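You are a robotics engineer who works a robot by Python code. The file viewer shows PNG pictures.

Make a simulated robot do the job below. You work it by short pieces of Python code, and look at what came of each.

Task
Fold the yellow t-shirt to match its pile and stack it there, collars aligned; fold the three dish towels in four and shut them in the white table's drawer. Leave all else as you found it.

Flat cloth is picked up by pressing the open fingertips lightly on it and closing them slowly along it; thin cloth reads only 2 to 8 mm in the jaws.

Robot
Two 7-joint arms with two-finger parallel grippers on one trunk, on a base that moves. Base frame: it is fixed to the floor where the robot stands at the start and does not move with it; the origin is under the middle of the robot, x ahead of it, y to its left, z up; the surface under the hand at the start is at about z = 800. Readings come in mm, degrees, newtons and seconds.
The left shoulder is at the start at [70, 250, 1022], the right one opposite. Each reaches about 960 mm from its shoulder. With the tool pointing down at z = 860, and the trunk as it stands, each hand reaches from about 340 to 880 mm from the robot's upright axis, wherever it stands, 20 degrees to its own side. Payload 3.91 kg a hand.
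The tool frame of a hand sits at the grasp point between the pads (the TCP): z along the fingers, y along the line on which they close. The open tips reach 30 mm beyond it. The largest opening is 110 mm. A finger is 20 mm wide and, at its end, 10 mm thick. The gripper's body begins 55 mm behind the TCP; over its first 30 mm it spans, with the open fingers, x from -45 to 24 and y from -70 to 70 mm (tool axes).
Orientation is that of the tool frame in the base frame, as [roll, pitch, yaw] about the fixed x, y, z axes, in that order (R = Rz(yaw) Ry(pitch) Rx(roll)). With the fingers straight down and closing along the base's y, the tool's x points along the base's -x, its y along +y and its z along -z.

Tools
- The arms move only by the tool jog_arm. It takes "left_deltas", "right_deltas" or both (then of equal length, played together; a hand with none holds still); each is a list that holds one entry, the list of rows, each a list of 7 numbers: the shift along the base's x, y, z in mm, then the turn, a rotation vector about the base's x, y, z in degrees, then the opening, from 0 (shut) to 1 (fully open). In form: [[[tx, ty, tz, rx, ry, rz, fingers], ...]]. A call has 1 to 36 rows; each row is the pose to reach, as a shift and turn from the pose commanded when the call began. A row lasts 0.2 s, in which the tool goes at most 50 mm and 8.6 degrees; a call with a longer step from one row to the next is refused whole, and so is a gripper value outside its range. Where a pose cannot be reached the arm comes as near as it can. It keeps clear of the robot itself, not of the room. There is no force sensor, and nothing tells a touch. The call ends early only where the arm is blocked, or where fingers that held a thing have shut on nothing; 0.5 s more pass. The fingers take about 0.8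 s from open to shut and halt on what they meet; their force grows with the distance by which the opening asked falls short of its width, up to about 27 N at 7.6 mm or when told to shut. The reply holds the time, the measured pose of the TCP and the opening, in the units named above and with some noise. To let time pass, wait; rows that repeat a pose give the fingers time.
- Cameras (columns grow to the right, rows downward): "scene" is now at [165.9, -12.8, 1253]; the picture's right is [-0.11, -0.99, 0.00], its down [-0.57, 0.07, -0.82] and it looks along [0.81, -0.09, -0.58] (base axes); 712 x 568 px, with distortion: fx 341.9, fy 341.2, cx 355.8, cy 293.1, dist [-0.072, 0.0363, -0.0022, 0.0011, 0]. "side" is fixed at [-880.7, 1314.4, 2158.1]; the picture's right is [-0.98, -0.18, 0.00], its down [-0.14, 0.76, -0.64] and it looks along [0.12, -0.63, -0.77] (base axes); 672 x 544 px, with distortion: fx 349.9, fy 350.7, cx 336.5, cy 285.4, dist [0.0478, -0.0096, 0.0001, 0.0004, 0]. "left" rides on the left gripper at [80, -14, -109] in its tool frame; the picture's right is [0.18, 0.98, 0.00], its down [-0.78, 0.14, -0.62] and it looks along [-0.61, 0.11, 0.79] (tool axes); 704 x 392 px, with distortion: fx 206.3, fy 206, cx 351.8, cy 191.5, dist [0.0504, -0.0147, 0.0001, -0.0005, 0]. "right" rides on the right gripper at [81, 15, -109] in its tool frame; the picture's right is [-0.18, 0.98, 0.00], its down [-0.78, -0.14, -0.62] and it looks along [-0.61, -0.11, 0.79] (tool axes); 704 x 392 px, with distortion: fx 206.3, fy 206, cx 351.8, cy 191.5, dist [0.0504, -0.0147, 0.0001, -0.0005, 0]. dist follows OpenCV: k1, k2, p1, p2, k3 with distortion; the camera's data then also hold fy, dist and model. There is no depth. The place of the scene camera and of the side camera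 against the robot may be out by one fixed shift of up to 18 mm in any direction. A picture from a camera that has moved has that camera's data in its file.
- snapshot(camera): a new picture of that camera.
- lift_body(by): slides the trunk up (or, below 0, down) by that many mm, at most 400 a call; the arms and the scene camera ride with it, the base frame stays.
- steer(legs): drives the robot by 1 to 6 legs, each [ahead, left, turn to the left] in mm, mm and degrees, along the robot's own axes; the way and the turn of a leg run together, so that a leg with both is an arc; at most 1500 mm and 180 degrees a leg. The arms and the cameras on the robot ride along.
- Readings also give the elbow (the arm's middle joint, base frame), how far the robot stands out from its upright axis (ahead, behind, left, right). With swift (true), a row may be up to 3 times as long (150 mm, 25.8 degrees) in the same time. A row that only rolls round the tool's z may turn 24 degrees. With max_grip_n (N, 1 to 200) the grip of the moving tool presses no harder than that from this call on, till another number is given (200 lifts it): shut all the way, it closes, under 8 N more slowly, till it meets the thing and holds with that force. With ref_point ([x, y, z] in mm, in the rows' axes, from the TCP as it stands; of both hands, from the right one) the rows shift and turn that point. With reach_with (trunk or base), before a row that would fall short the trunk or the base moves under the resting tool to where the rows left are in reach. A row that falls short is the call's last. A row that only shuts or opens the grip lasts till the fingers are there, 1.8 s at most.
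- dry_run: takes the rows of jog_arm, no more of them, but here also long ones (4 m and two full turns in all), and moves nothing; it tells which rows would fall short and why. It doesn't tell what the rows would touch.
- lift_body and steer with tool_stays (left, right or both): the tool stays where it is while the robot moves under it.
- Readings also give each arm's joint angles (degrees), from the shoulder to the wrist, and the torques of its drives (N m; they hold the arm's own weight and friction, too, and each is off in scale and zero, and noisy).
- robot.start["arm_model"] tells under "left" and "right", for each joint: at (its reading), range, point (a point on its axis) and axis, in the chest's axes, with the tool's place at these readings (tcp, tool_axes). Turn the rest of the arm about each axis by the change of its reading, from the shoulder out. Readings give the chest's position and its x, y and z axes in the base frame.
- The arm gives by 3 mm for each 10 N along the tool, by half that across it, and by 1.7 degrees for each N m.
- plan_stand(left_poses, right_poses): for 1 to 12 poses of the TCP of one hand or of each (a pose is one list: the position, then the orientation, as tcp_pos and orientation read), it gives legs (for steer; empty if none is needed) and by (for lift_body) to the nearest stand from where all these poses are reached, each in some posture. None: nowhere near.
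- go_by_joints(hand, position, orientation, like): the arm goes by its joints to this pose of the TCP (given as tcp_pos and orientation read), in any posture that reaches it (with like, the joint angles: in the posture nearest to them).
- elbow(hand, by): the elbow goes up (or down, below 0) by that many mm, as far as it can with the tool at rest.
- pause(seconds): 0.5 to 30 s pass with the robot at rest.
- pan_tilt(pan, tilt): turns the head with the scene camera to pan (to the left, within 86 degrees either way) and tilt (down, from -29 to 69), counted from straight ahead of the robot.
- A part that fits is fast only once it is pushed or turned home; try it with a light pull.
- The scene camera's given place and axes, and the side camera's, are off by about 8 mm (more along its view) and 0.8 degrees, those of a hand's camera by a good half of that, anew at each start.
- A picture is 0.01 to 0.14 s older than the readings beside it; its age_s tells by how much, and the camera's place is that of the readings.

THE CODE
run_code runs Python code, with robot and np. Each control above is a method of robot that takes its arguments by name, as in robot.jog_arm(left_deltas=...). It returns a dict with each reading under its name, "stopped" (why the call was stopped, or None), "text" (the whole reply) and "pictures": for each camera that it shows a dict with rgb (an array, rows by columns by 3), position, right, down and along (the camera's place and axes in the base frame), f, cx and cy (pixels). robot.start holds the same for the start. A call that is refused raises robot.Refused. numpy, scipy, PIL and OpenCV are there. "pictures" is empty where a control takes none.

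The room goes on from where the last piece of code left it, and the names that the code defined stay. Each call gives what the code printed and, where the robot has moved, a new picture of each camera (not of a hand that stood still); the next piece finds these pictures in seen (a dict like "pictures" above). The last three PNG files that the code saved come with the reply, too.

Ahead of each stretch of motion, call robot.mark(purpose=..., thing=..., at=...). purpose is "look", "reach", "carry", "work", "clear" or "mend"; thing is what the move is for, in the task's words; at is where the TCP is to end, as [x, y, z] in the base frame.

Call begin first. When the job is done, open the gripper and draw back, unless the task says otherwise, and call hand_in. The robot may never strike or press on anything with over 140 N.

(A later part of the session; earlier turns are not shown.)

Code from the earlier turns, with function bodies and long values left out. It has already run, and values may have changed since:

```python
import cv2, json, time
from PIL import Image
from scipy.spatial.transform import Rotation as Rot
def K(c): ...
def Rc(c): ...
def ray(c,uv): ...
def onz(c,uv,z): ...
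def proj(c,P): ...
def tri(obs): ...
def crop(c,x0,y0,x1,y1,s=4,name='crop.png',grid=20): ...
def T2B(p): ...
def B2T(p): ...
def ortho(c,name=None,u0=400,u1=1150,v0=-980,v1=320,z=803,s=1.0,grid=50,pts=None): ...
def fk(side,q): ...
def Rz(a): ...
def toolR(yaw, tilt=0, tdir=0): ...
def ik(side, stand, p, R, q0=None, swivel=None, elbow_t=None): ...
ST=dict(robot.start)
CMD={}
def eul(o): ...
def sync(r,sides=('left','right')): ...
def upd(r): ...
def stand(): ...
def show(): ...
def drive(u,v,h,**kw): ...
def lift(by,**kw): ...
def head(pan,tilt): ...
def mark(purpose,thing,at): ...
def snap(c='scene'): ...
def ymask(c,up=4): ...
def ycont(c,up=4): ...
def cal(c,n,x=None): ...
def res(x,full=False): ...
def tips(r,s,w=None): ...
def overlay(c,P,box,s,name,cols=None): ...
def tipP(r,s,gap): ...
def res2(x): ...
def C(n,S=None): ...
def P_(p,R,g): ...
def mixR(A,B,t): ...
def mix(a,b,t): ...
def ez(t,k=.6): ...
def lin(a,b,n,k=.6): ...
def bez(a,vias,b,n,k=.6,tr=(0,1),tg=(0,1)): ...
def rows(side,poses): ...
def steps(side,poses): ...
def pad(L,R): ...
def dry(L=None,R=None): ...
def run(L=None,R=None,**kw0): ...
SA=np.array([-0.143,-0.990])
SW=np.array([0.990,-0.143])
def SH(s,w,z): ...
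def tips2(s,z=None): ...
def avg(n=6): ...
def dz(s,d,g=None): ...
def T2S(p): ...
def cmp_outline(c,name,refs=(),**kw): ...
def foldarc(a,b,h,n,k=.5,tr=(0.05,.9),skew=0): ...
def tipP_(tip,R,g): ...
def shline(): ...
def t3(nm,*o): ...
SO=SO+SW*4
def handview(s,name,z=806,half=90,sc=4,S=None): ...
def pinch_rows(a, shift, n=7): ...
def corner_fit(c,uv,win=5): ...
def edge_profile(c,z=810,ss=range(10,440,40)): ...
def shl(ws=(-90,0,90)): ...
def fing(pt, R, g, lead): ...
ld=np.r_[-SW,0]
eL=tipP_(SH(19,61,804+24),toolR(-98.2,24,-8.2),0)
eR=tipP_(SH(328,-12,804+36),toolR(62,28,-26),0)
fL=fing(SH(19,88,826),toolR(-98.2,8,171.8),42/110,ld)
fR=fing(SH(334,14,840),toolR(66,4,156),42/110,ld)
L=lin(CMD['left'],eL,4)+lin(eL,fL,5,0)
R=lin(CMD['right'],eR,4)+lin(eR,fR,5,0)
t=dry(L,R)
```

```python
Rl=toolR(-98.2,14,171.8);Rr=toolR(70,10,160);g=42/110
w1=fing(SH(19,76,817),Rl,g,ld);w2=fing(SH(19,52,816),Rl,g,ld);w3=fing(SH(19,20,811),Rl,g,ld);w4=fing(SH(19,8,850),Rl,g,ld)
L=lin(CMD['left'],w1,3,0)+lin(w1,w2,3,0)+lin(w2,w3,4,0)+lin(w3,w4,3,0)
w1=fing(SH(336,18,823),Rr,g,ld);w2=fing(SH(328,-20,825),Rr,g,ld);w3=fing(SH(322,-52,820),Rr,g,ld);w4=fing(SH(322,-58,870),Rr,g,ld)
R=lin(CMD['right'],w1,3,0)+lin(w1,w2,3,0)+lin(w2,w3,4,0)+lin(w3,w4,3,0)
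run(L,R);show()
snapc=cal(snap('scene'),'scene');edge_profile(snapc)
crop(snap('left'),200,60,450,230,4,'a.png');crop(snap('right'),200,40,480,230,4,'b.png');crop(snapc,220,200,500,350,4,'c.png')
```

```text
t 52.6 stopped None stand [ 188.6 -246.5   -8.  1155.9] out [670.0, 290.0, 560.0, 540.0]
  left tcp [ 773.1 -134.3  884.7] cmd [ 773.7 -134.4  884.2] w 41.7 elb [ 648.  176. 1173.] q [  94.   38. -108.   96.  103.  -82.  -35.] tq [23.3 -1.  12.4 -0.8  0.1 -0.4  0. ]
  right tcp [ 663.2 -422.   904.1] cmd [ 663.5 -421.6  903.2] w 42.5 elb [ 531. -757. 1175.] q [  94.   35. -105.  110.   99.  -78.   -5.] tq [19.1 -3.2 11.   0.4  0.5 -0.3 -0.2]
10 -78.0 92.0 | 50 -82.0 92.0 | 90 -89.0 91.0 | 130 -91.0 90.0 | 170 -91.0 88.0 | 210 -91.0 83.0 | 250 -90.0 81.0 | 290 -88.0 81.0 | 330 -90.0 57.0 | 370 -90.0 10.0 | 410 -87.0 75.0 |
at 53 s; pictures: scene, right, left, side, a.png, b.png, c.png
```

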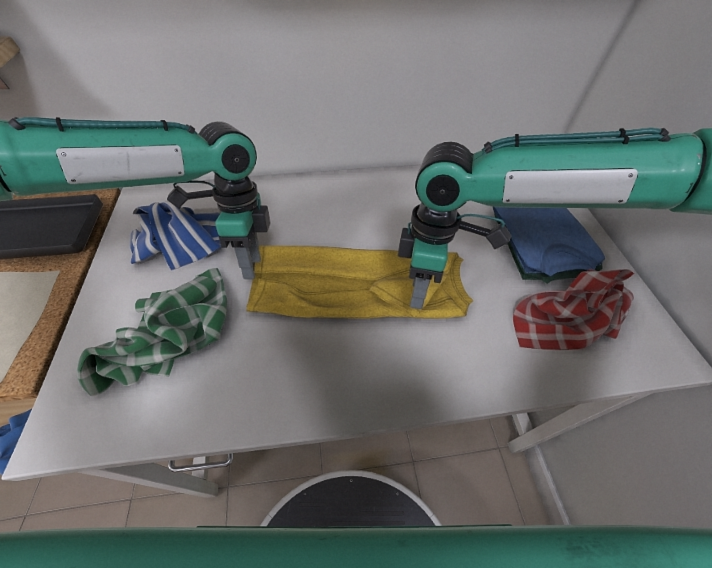

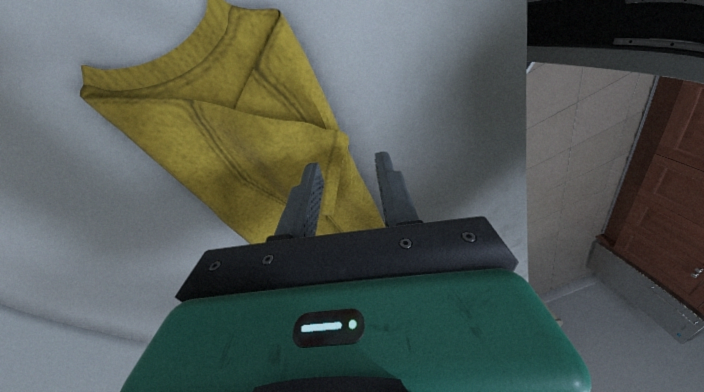

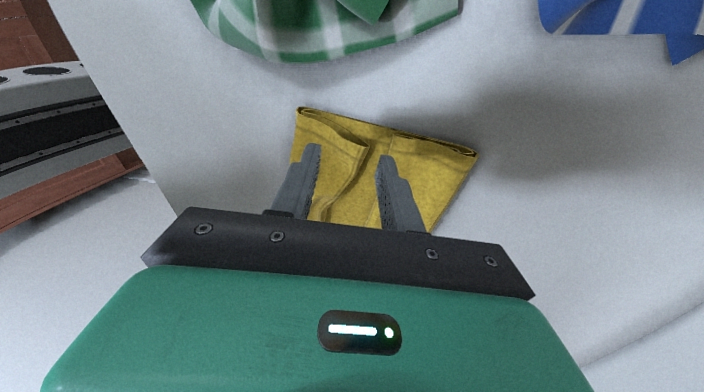

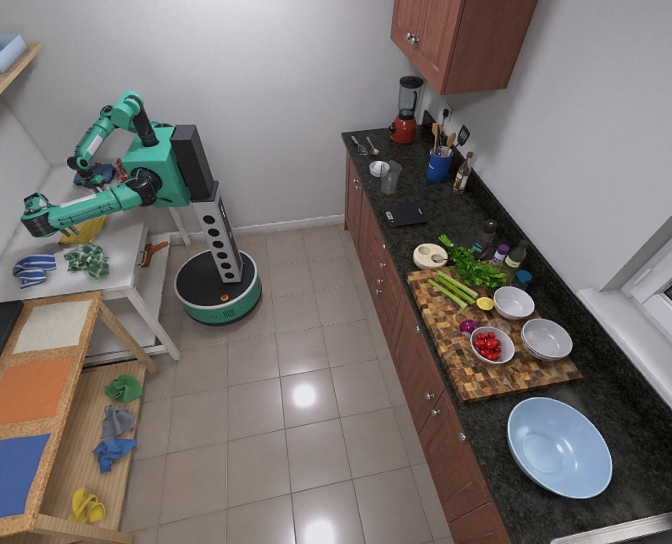

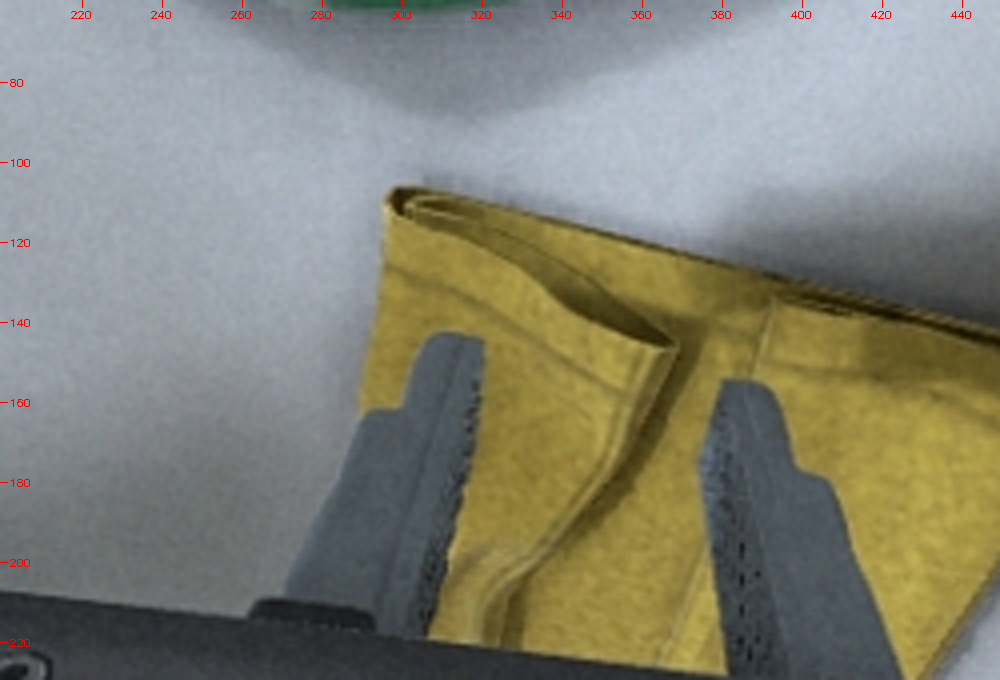

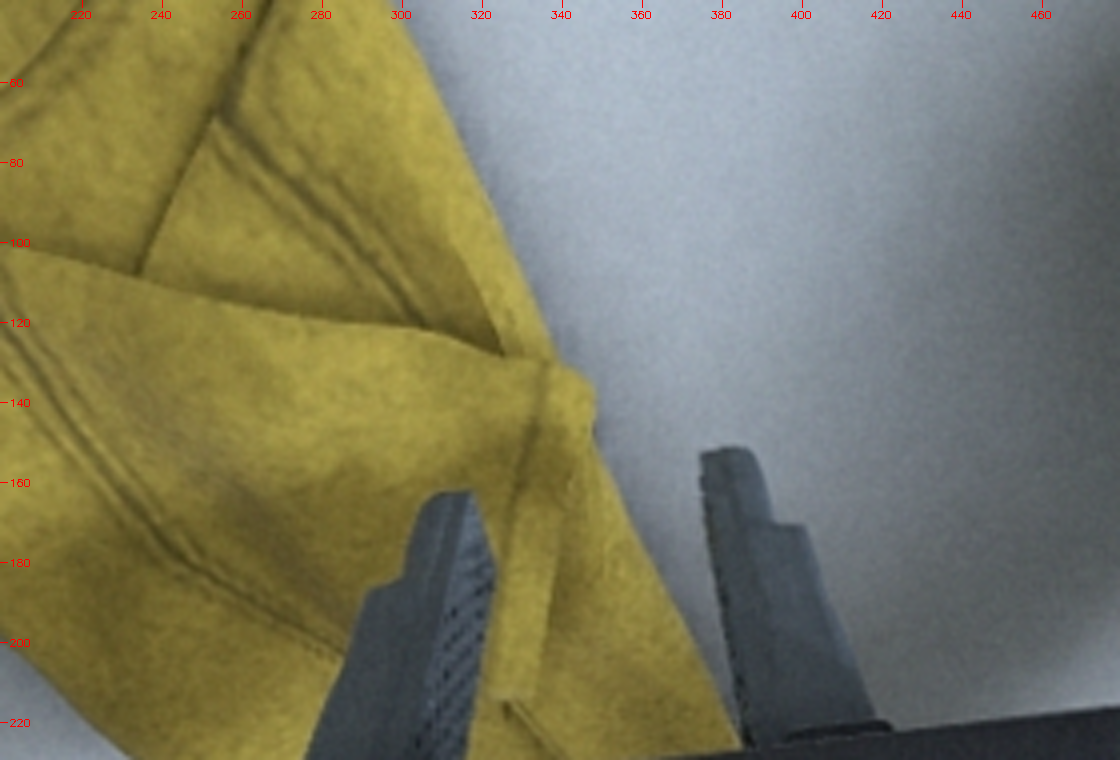

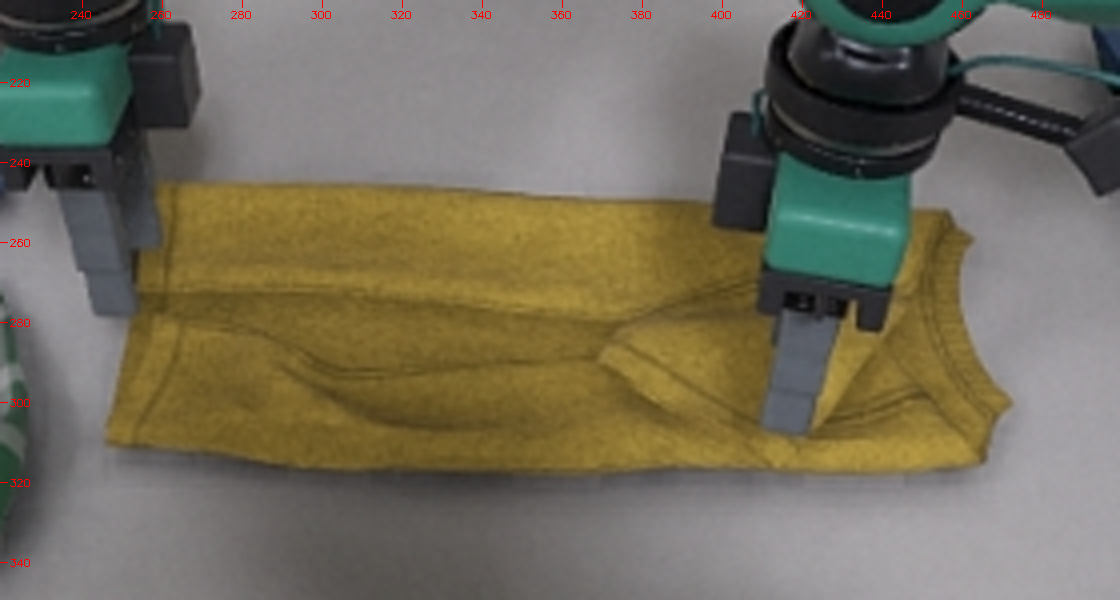

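```python
def shortho(c,name,z=810,s0=-40,s1=480,w0=-140,w1=140,k=2.5,pts=None):
    ss,ww=np.meshgrid(s0+(np.arange(int((s1-s0)*k))+.5)/k,w1-(np.arange(int((w1-w0)*k))+.5)/k)
    P=np.c_[SO+ss.reshape(-1,1)*SA+ww.reshape(-1,1)*SW,np.full(ss.size,z)]
    uv=proj(c,T2B(P)).reshape(*ss.shape,2).astype(np.float32)
    im=cv2.remap(c['rgb'],uv[...,0],uv[...,1],cv2.INTER_CUBIC);ov=im.copy()
    st=20
    for s in range(-(-s0//st)*st,s1,st): cv2.line(ov,(int((s-s0)*k),0),(int((s-s0)*k),9999),(0,255,255),1)
    for w in range(-(-w0//st)*st,w1,st): cv2.line(ov,(0,int((w1-w)*k)),(9999,int((w1-w)*k)),(0,255,255),1)
    im=cv2.addWeighted(im,.8,ov,.2,0)
    for s in range(-(-s0//st)*st,s1,st): cv2.putText(im,str(s),(int((s-s0)*k)-12,12),0,.38,(255,0,0),1)
    for w in range(-(-w0//st)*st,w1,st): cv2.putText(im,str(w),(2,int((w1-w)*k)+4),0,.38,(255,0,0),1)
    if pts is not None:
        for p in T2S(pts): cv2.circle(im,(int((p[0]-s0)*k),int((w1-p[1])*k)),3,(255,0,255),-1)
    Image.fromarray(im).save(name)
shortho(C('right'),'a.png',z=809,s0=260,s1=480,w0=-120,w1=120,k=4)
shortho(C('scene'),'b.png',z=809)
shortho(C('left'),'c.png',z=809,s0=-40,s1=180,w0=-120,w1=120,k=3)
st=stand()
for nm,s,p,R in [('L start','left',SH(395,60,836),toolR(171.8)),('L start','left',SH(395,60,836),toolR(-188.2)),('R start','right',SH(395,-66,836),toolR(-8.2)),('L end','left',SH(50,60,865),toolR(171.8,25,-98.2)),('R end','right',SH(50,-66,865),toolR(-8.2,25,-98.2))]:
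    q,e,el=ik(s,st,p,R,q0=ST[s+'_joint angles']);print(nm,q.round(0),round(e,1),el.round(0))
```

```text
L start [  85.  -15. -106.   50.   96.  -76. -116.] 0.0 [ 656. -180. 1116.]
L start [  85.  -15. -106.   50.   96.  -76. -116.] 0.0 [ 656. -180. 1116.]
R start [  86.   44. -107.  114.   80.  -74.   72.] 0.0 [ 487. -808. 1133.]
L end [  81.   42.  -95.   91.  101.  -61. -137.] 0.0 [ 634.  201. 1107.]
R end [  93.  -19. -114.   67.  100.  -94.   84.] 0.0 [ 615. -407. 1168.]
at 53 s; pictures: a.png, b.png, c.png
```

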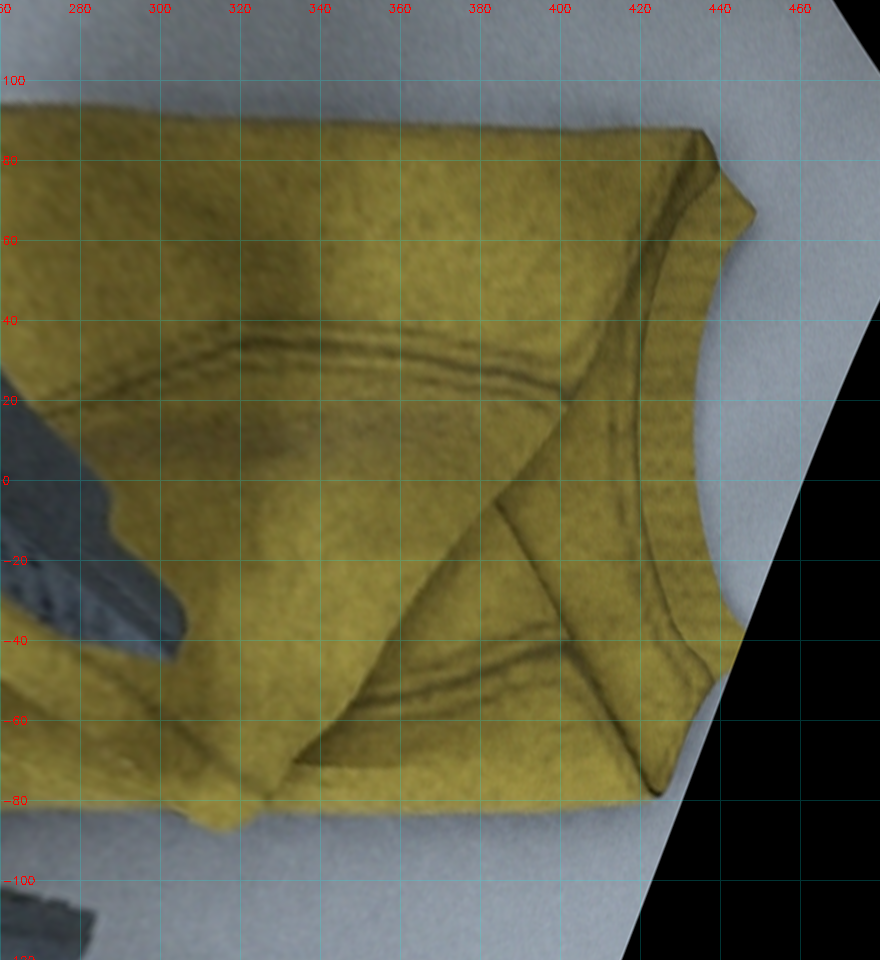

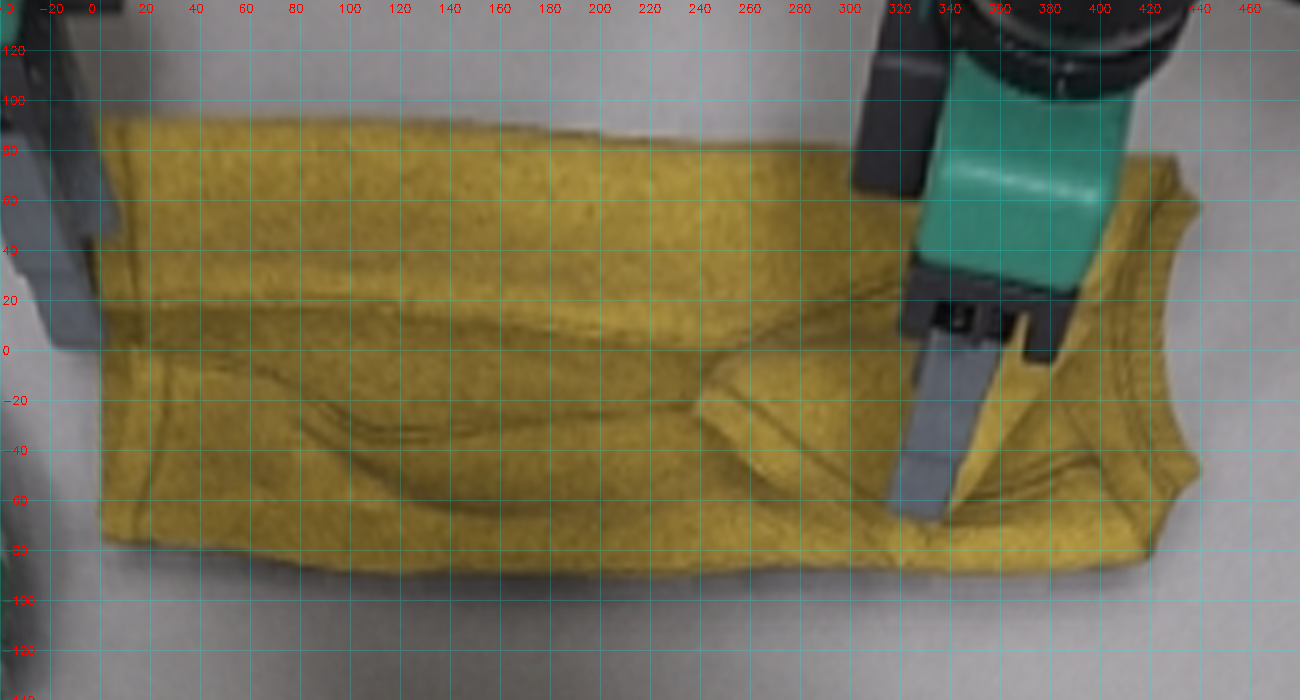

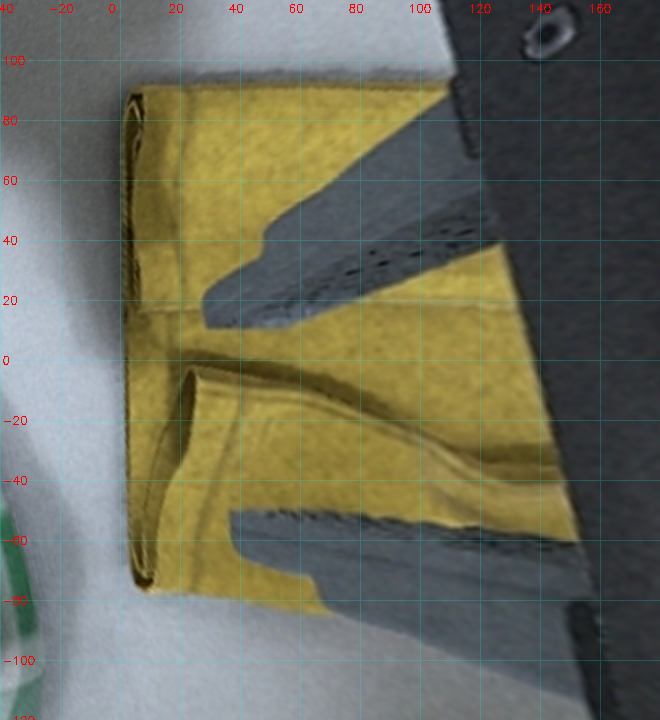

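```python
def lean(R,deg,tdir):
    ax=np.array([np.sin(np.radians(tdir)),-np.cos(np.radians(tdir)),0])
    return Rot.from_rotvec(ax*np.radians(deg)).as_matrix()@R
RL0=toolR(171.8,12,171.8);RR0=toolR(-8.2,12,-8.2)
gL=tipP_(SH(390,63,832),RL0,40/110);gR=tipP_(SH(392,-65,832),RR0,40/110)
L=bez(CMD['left'],[SH(100,80,940),SH(380,80,930)],gL,16);R=bez(CMD['right'],[SH(380,-80,920)],gR,12)
t=dry(L,R)
mark('reach','yellow t-shirt',gR['p'])
if 'every row' in t:
    run(L,R);show()
    shortho(cal(snap('left'),'left'),'a.png',z=809,s0=300,s1=480,w0=-20,w1=130,k=4,pts=tips2('left'))
    shortho(cal(snap('right'),'right'),'b.png',z=811,s0=300,s1=480,w0=-130,w1=20,k=4,pts=tips2('right'))
```

```text
left rows 16 maxstep [40.4  6.5]
right rows 16 maxstep [9.4 7.7]
every row is in reach
t 56.9 stopped None stand [ 188.6 -246.5   -8.  1154.8] out [770.0, 290.0, 320.0, 610.0]
  left tcp [ 793.4 -512.4  862.7] cmd [ 794.3 -512.4  861.3] w 41.7 elb [ 636. -204. 1109.] q [  83.  -19.  -99.   34.  101.  -88. -127.] tq [26.4 -3.   8.3 -0.8 -0.  -0.3  0. ]
  right tcp [ 654.  -493.9  862.1] cmd [ 654.9 -494.3  861.3] w 39.4 elb [ 473. -815. 1154.] q [  91.   46. -109.  124.   68.  -72.   82.] tq [16.6 -1.2 10.8  2.4 -0.1 -0.2 -0.1]
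at 57 s; pictures: scene, right, left, side, a.png, b.png
```

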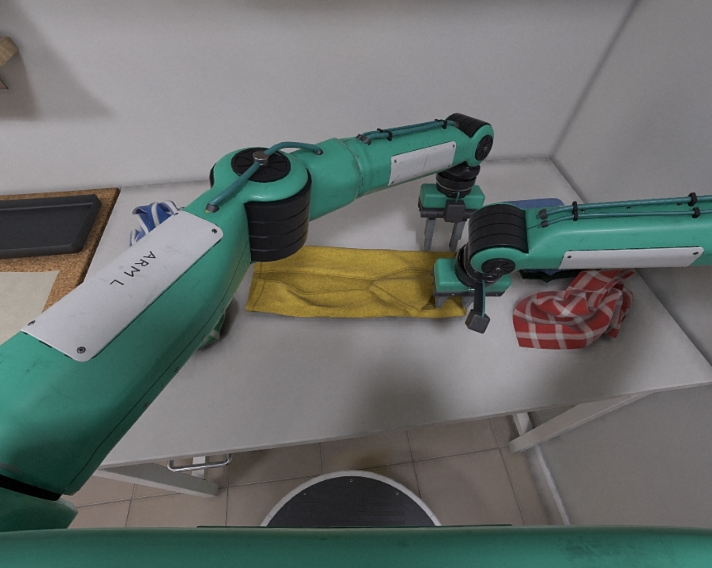

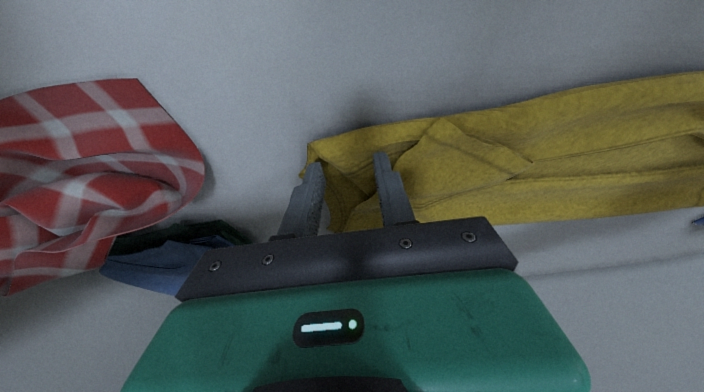

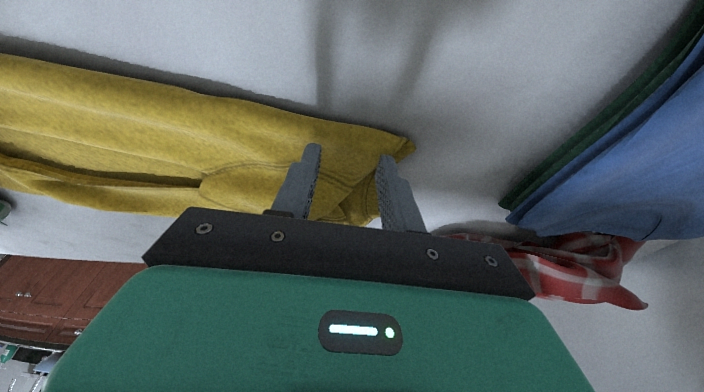

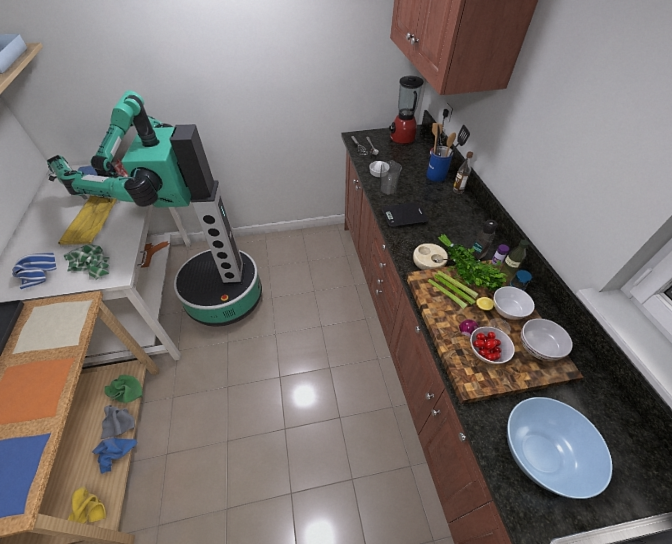

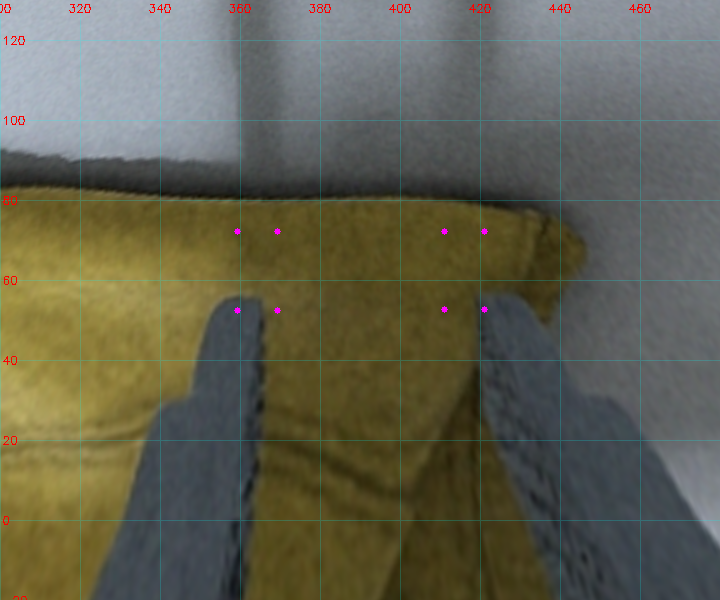

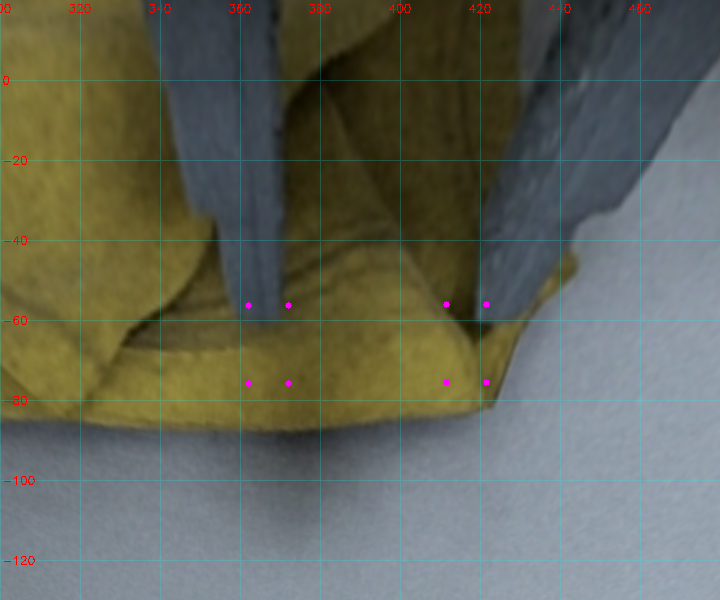

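```python
aL=tipP_(SH(394,65,805.5),RL0,gL['g']);aR=tipP_(SH(390,-68,808),RR0,gR['g'])
def gap(s): return round(B2T(ST[s+'_tcp_pos'])[2]-CMD[s]['p'][2],1)
run(lin(CMD['left'],aL,4),lin(CMD['right'],aR,4));show();print(gap('left'),gap('right'))
adj={s:float(np.clip(gap(s)-3.8,-3,3)) for s in('left','right')}
if min(gap('left'),gap('right'))>1.8:
    aL=dz('left',adj['left']);aR=dz('right',adj['right'])
    run(pinch_rows(aL,np.r_[-SA,0],8),pinch_rows(aR,np.r_[-SA,0],8));show()
crop(snap('left'),250,90,450,230,4,'a.png');crop(snap('right'),250,90,450,230,4,'b.png')
```

```text
t 58.4 stopped None stand [ 188.6 -246.5   -8.  1155.3] out [770.0, 290.0, 320.0, 600.0]
  left tcp [ 794.9 -516.7  836.1] cmd [ 795.7 -516.6  834.8] w 39.8 elb [ 625. -218. 1092.] q [  80.  -22.  -99.   29.  100.  -87. -130.] tq [26.  -3.4  7.6 -0.8 -0.  -0.3  0.1]
  right tcp [ 651.8 -491.9  839.4] cmd [ 652.2 -491.8  837.3] w 39.4 elb [ 477. -811. 1145.] q [  89.   46. -111.  123.   65.  -70.   84.] tq [15.  -1.4  7.7  2.8  0.4 -0.4 -0.2]
1.3 2.1
at 58 s; pictures: scene, right, left, side, a.png, b.png
```

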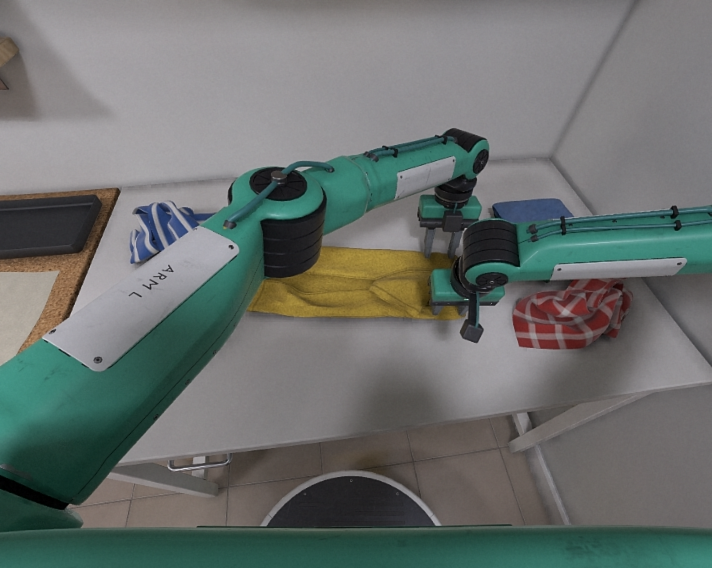

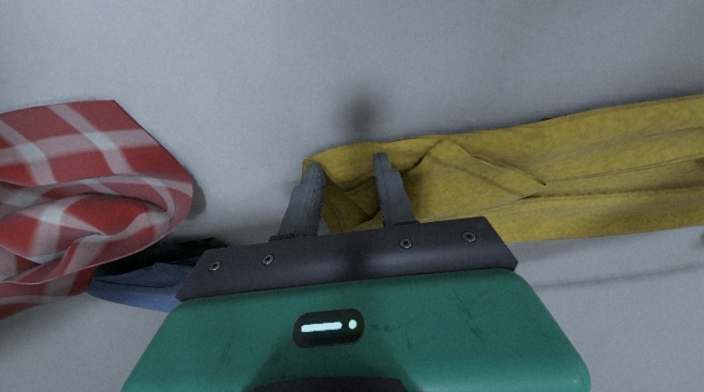

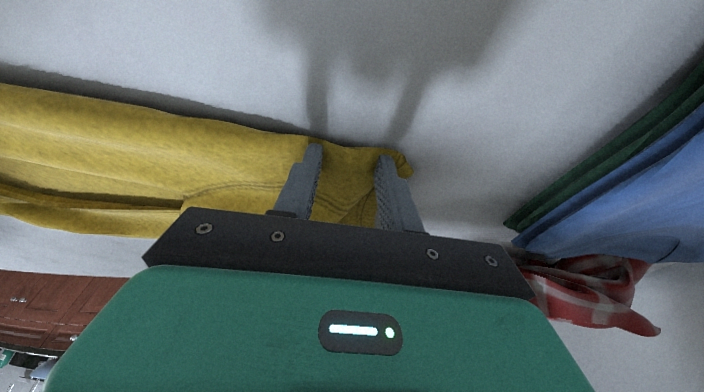

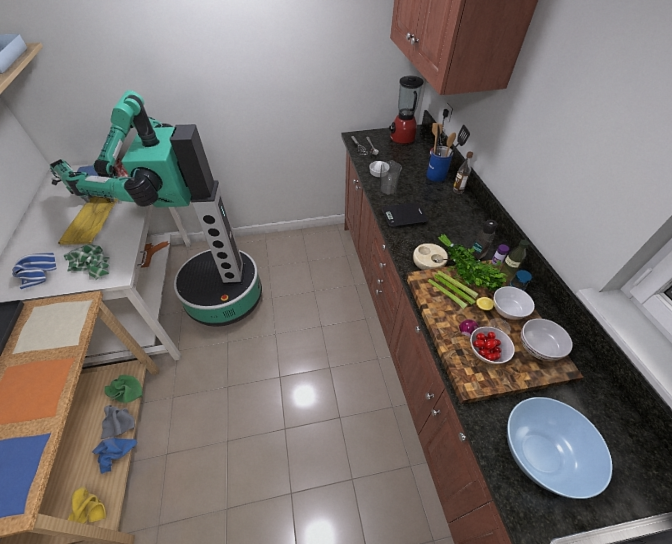

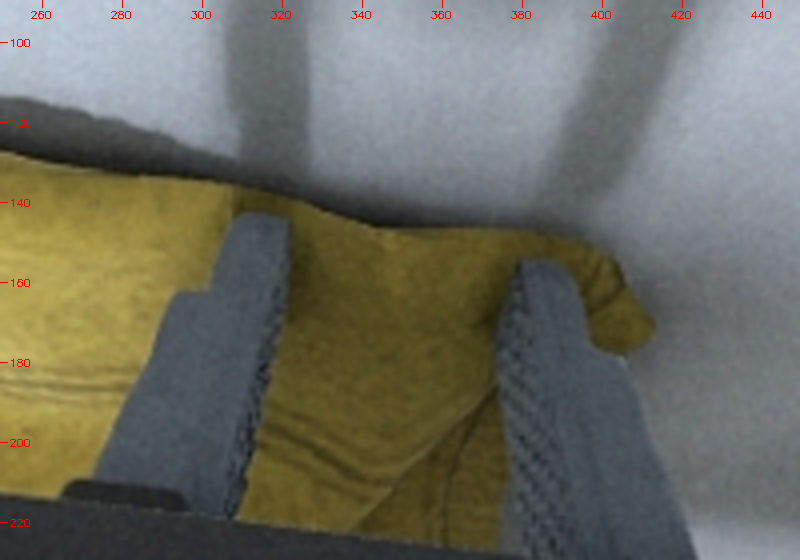

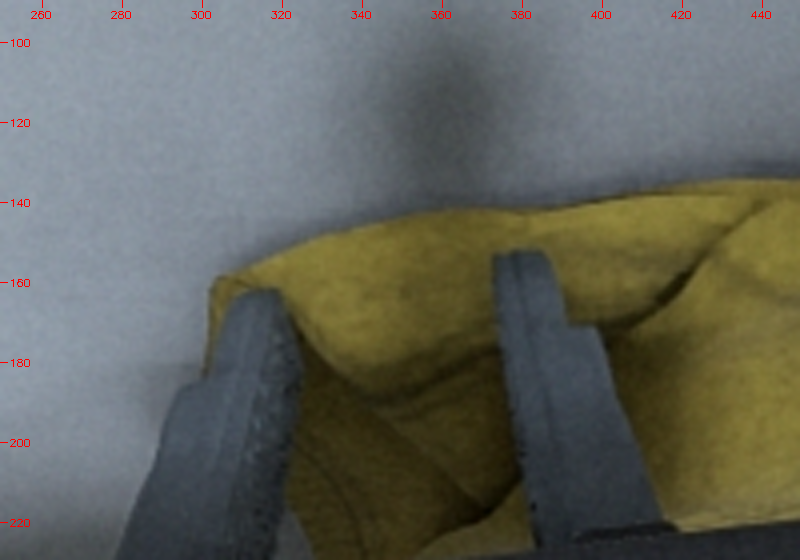

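```python
aL=dz('left',-3.2);aR=dz('right',-2.2)
run([aL]+pinch_rows(aL,np.r_[-SA,0],8),[aR]+pinch_rows(aR,np.r_[-SA,0],8));show()
crop(snap('left'),250,90,450,230,4,'a.png');crop(snap('right'),250,90,450,230,4,'b.png')
shortho(cal(snap('scene'),'scene'),'c.png',z=809)
```

```text
t 60.5 stopped None stand [ 188.6 -246.6   -8.  1155.2] out [770.0, 290.0, 320.0, 590.0]
  left tcp [ 796.4 -500.5  833.8] cmd [ 798.2 -499.3  831.6] w 5.9 elb [ 638. -196. 1091.] q [  81.  -18.  -99.   34.   99.  -87. -129.] tq [25.5 -1.8  7.5 -0.9 -0.3 -0.3  0.1]
  right tcp [ 654.2 -474.6  839.2] cmd [ 654.7 -474.5  835.1] w 6.6 elb [ 492. -799. 1141.] q [  89.   43. -110.  122.   64.  -71.   85.] tq [15.  -3.3  8.1  3.   0.4  0.1 -0. ]
at 61 s; pictures: scene, right, left, side, a.png, b.png, c.png
```

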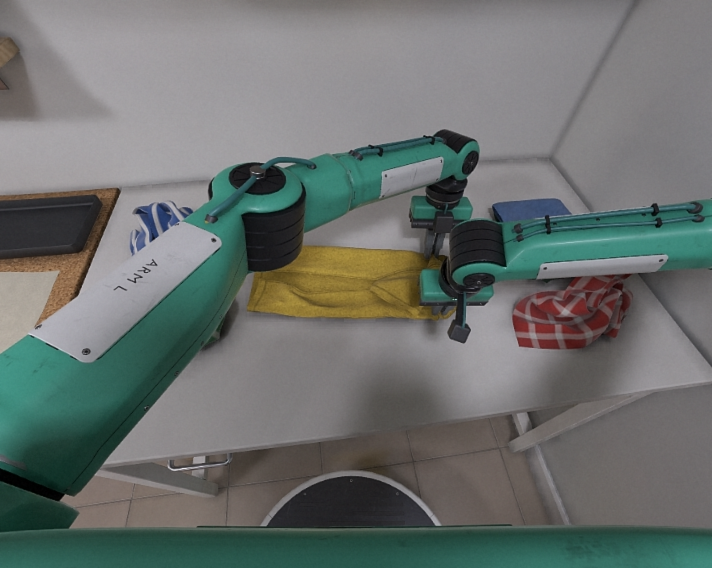

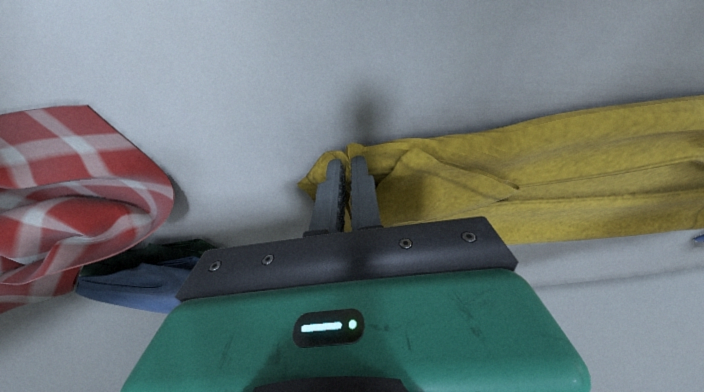

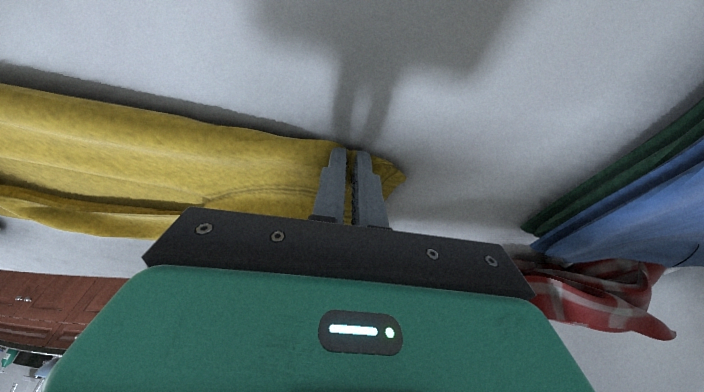

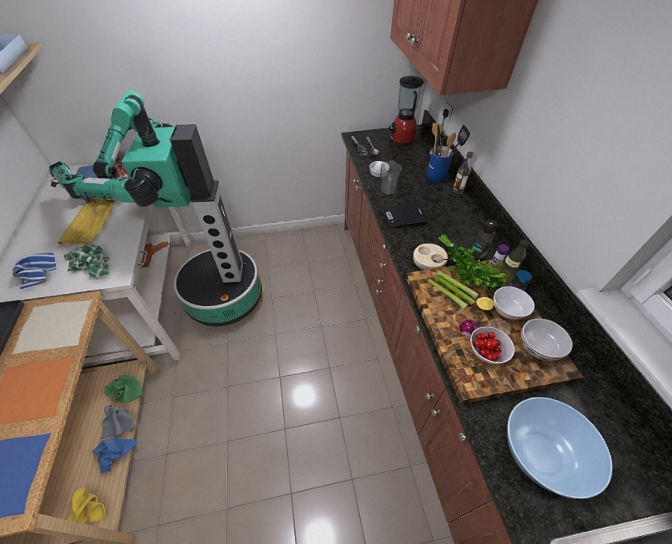

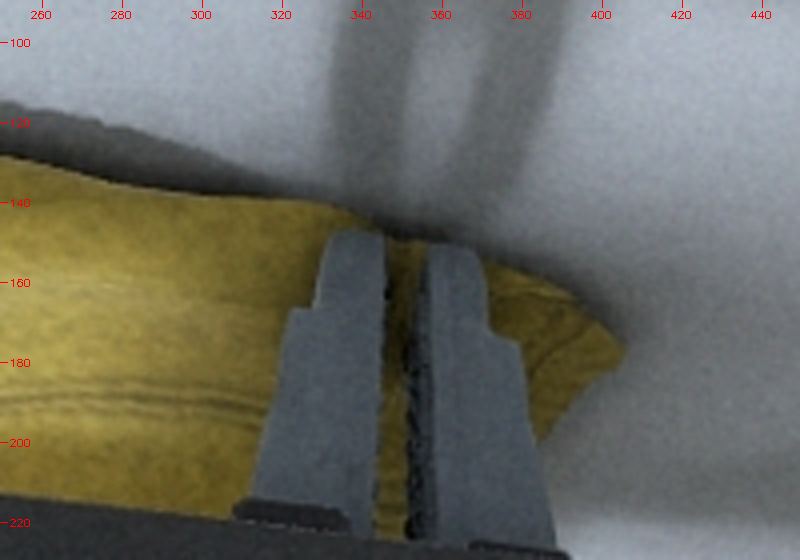

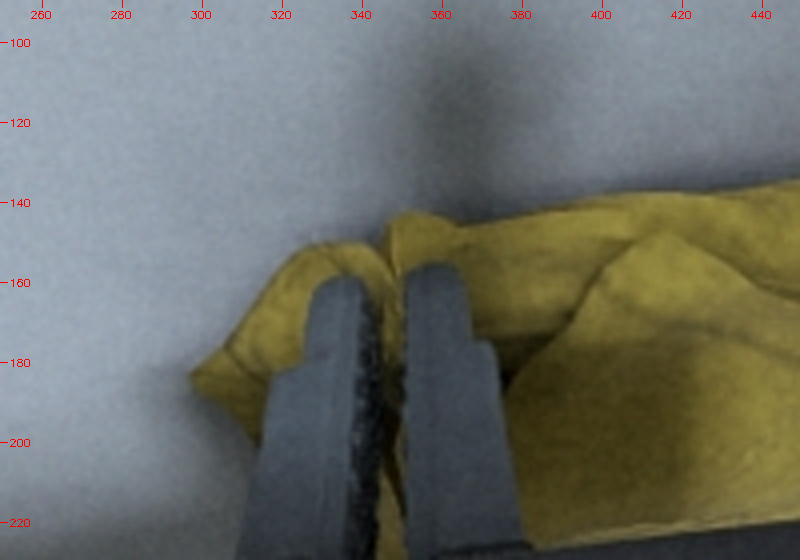

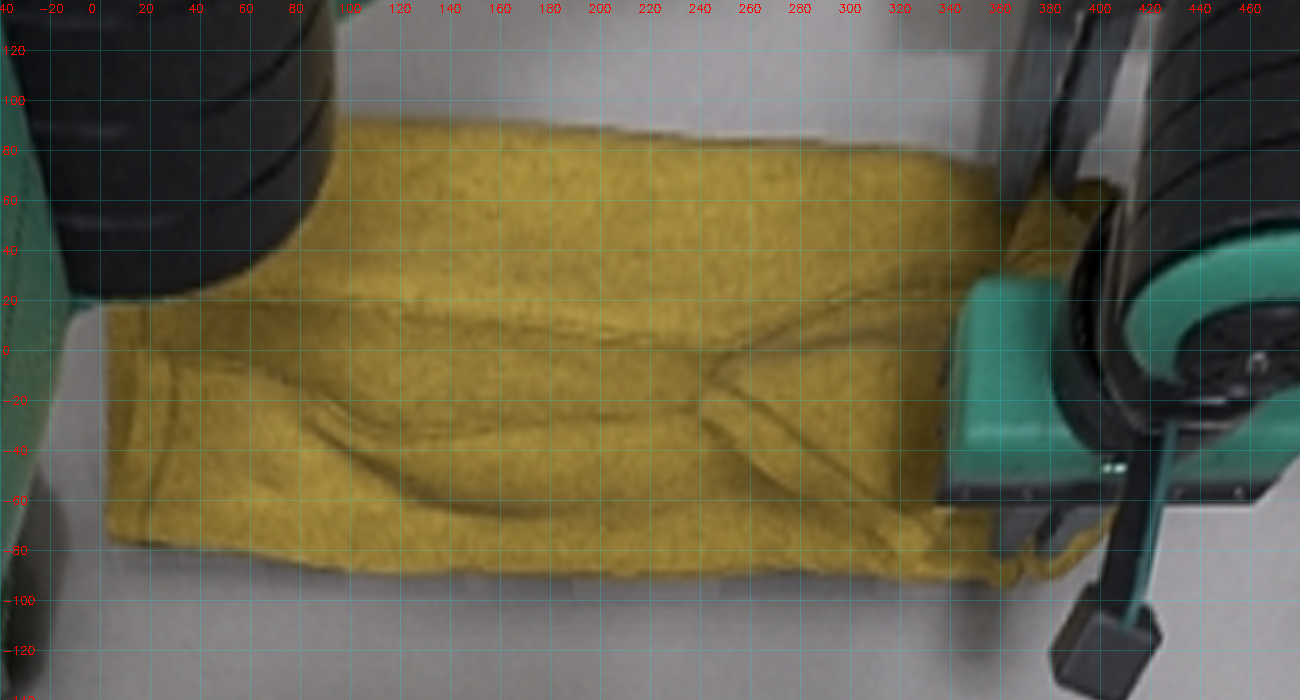

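```python
RL1=lean(RL0,26,-98.2);RR1=lean(RR0,26,-98.2)
eL=tipP_(SH(84,71,848),RL1,0);eR=tipP_(SH(82,-63,848),RR1,0)
FL=foldarc(CMD['left'],eL,95,22);FR=foldarc(CMD['right'],eR,95,22)
mark('work','yellow t-shirt',eR['p'])
t=dry(FL,FR)
if 'every row' in t:
    run(FL[:10],FR[:10]);show()
```

```text
left rows 22 maxstep [27.6  1.4]
right rows 22 maxstep [27.4  1.4]
every row is in reach
t 63.7 stopped None stand [ 188.6 -246.5   -8.  1155.6] out [780.0, 290.0, 370.0, 430.0]
  left tcp [ 818.6 -374.6  943.8] cmd [ 818.6 -375.3  942.7] w 5.5 elb [ 693.   -9. 1147.] q [  89.   10.  -92.   69.  106.  -83. -124.] tq [27.3 -0.9 12.6 -0.7  0.1 -0.1  0. ]
  right tcp [ 673.6 -349.9  946. ] cmd [ 674.6 -351.3  944.8] w 3.1 elb [ 587. -663. 1209.] q [  99.   19. -103.  114.   82.  -90.   94.] tq [19.2 -0.6 11.4  0.4 -0.1 -0.4 -0.2]
at 64 s; pictures: scene, right, left, side
```

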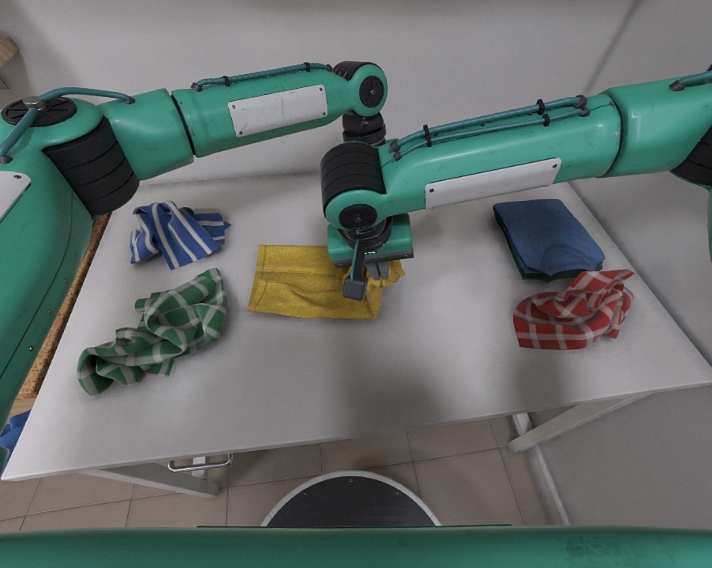

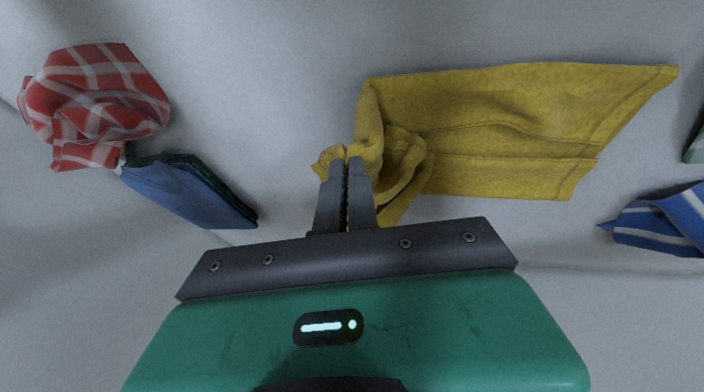

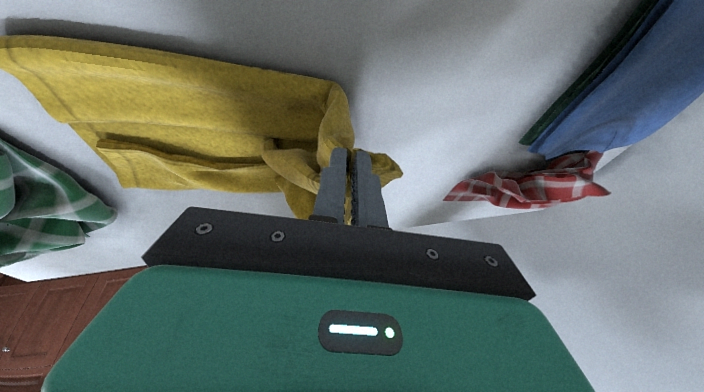

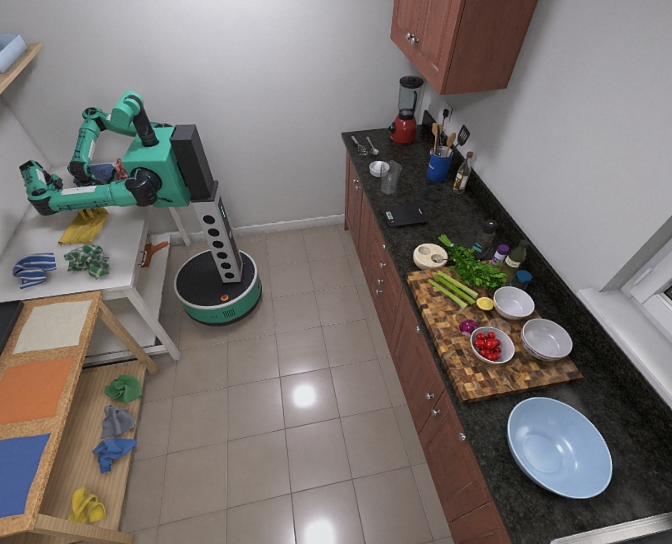

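```python
run(FL[10:],FR[10:]);show()
shortho(cal(snap('scene'),'scene'),'c.png',z=820,s0=-60,s1=300,k=3)
crop(snap('left'),150,40,550,230,3,'a.png');crop(snap('right'),150,40,550,230,3,'b.png')
```

```text
t 67.4 stopped None stand [ 188.6 -246.5   -8.  1153.9] out [780.0, 290.0, 530.0, 320.0]
  left tcp [ 846.9 -198.   875.8] cmd [ 847.8 -197.8  874.4] w 5.1 elb [ 653.  155. 1090.] q [  79.   34.  -89.   78.  110.  -76. -144.] tq [26.1  0.2 13.   0.9  0.2 -0.1  0.1]
  right tcp [ 702.8 -174.7  875.1] cmd [ 703.1 -174.9  874.4] w 3.1 elb [ 620. -438. 1159.] q [  92.  -14. -108.   80.   84.  -98.   91.] tq [19.8 -1.7 10.6 -0.  -0.  -0.6 -0. ]
at 71 s; pictures: scene, right, left, side, c.png, a.png, b.png
```

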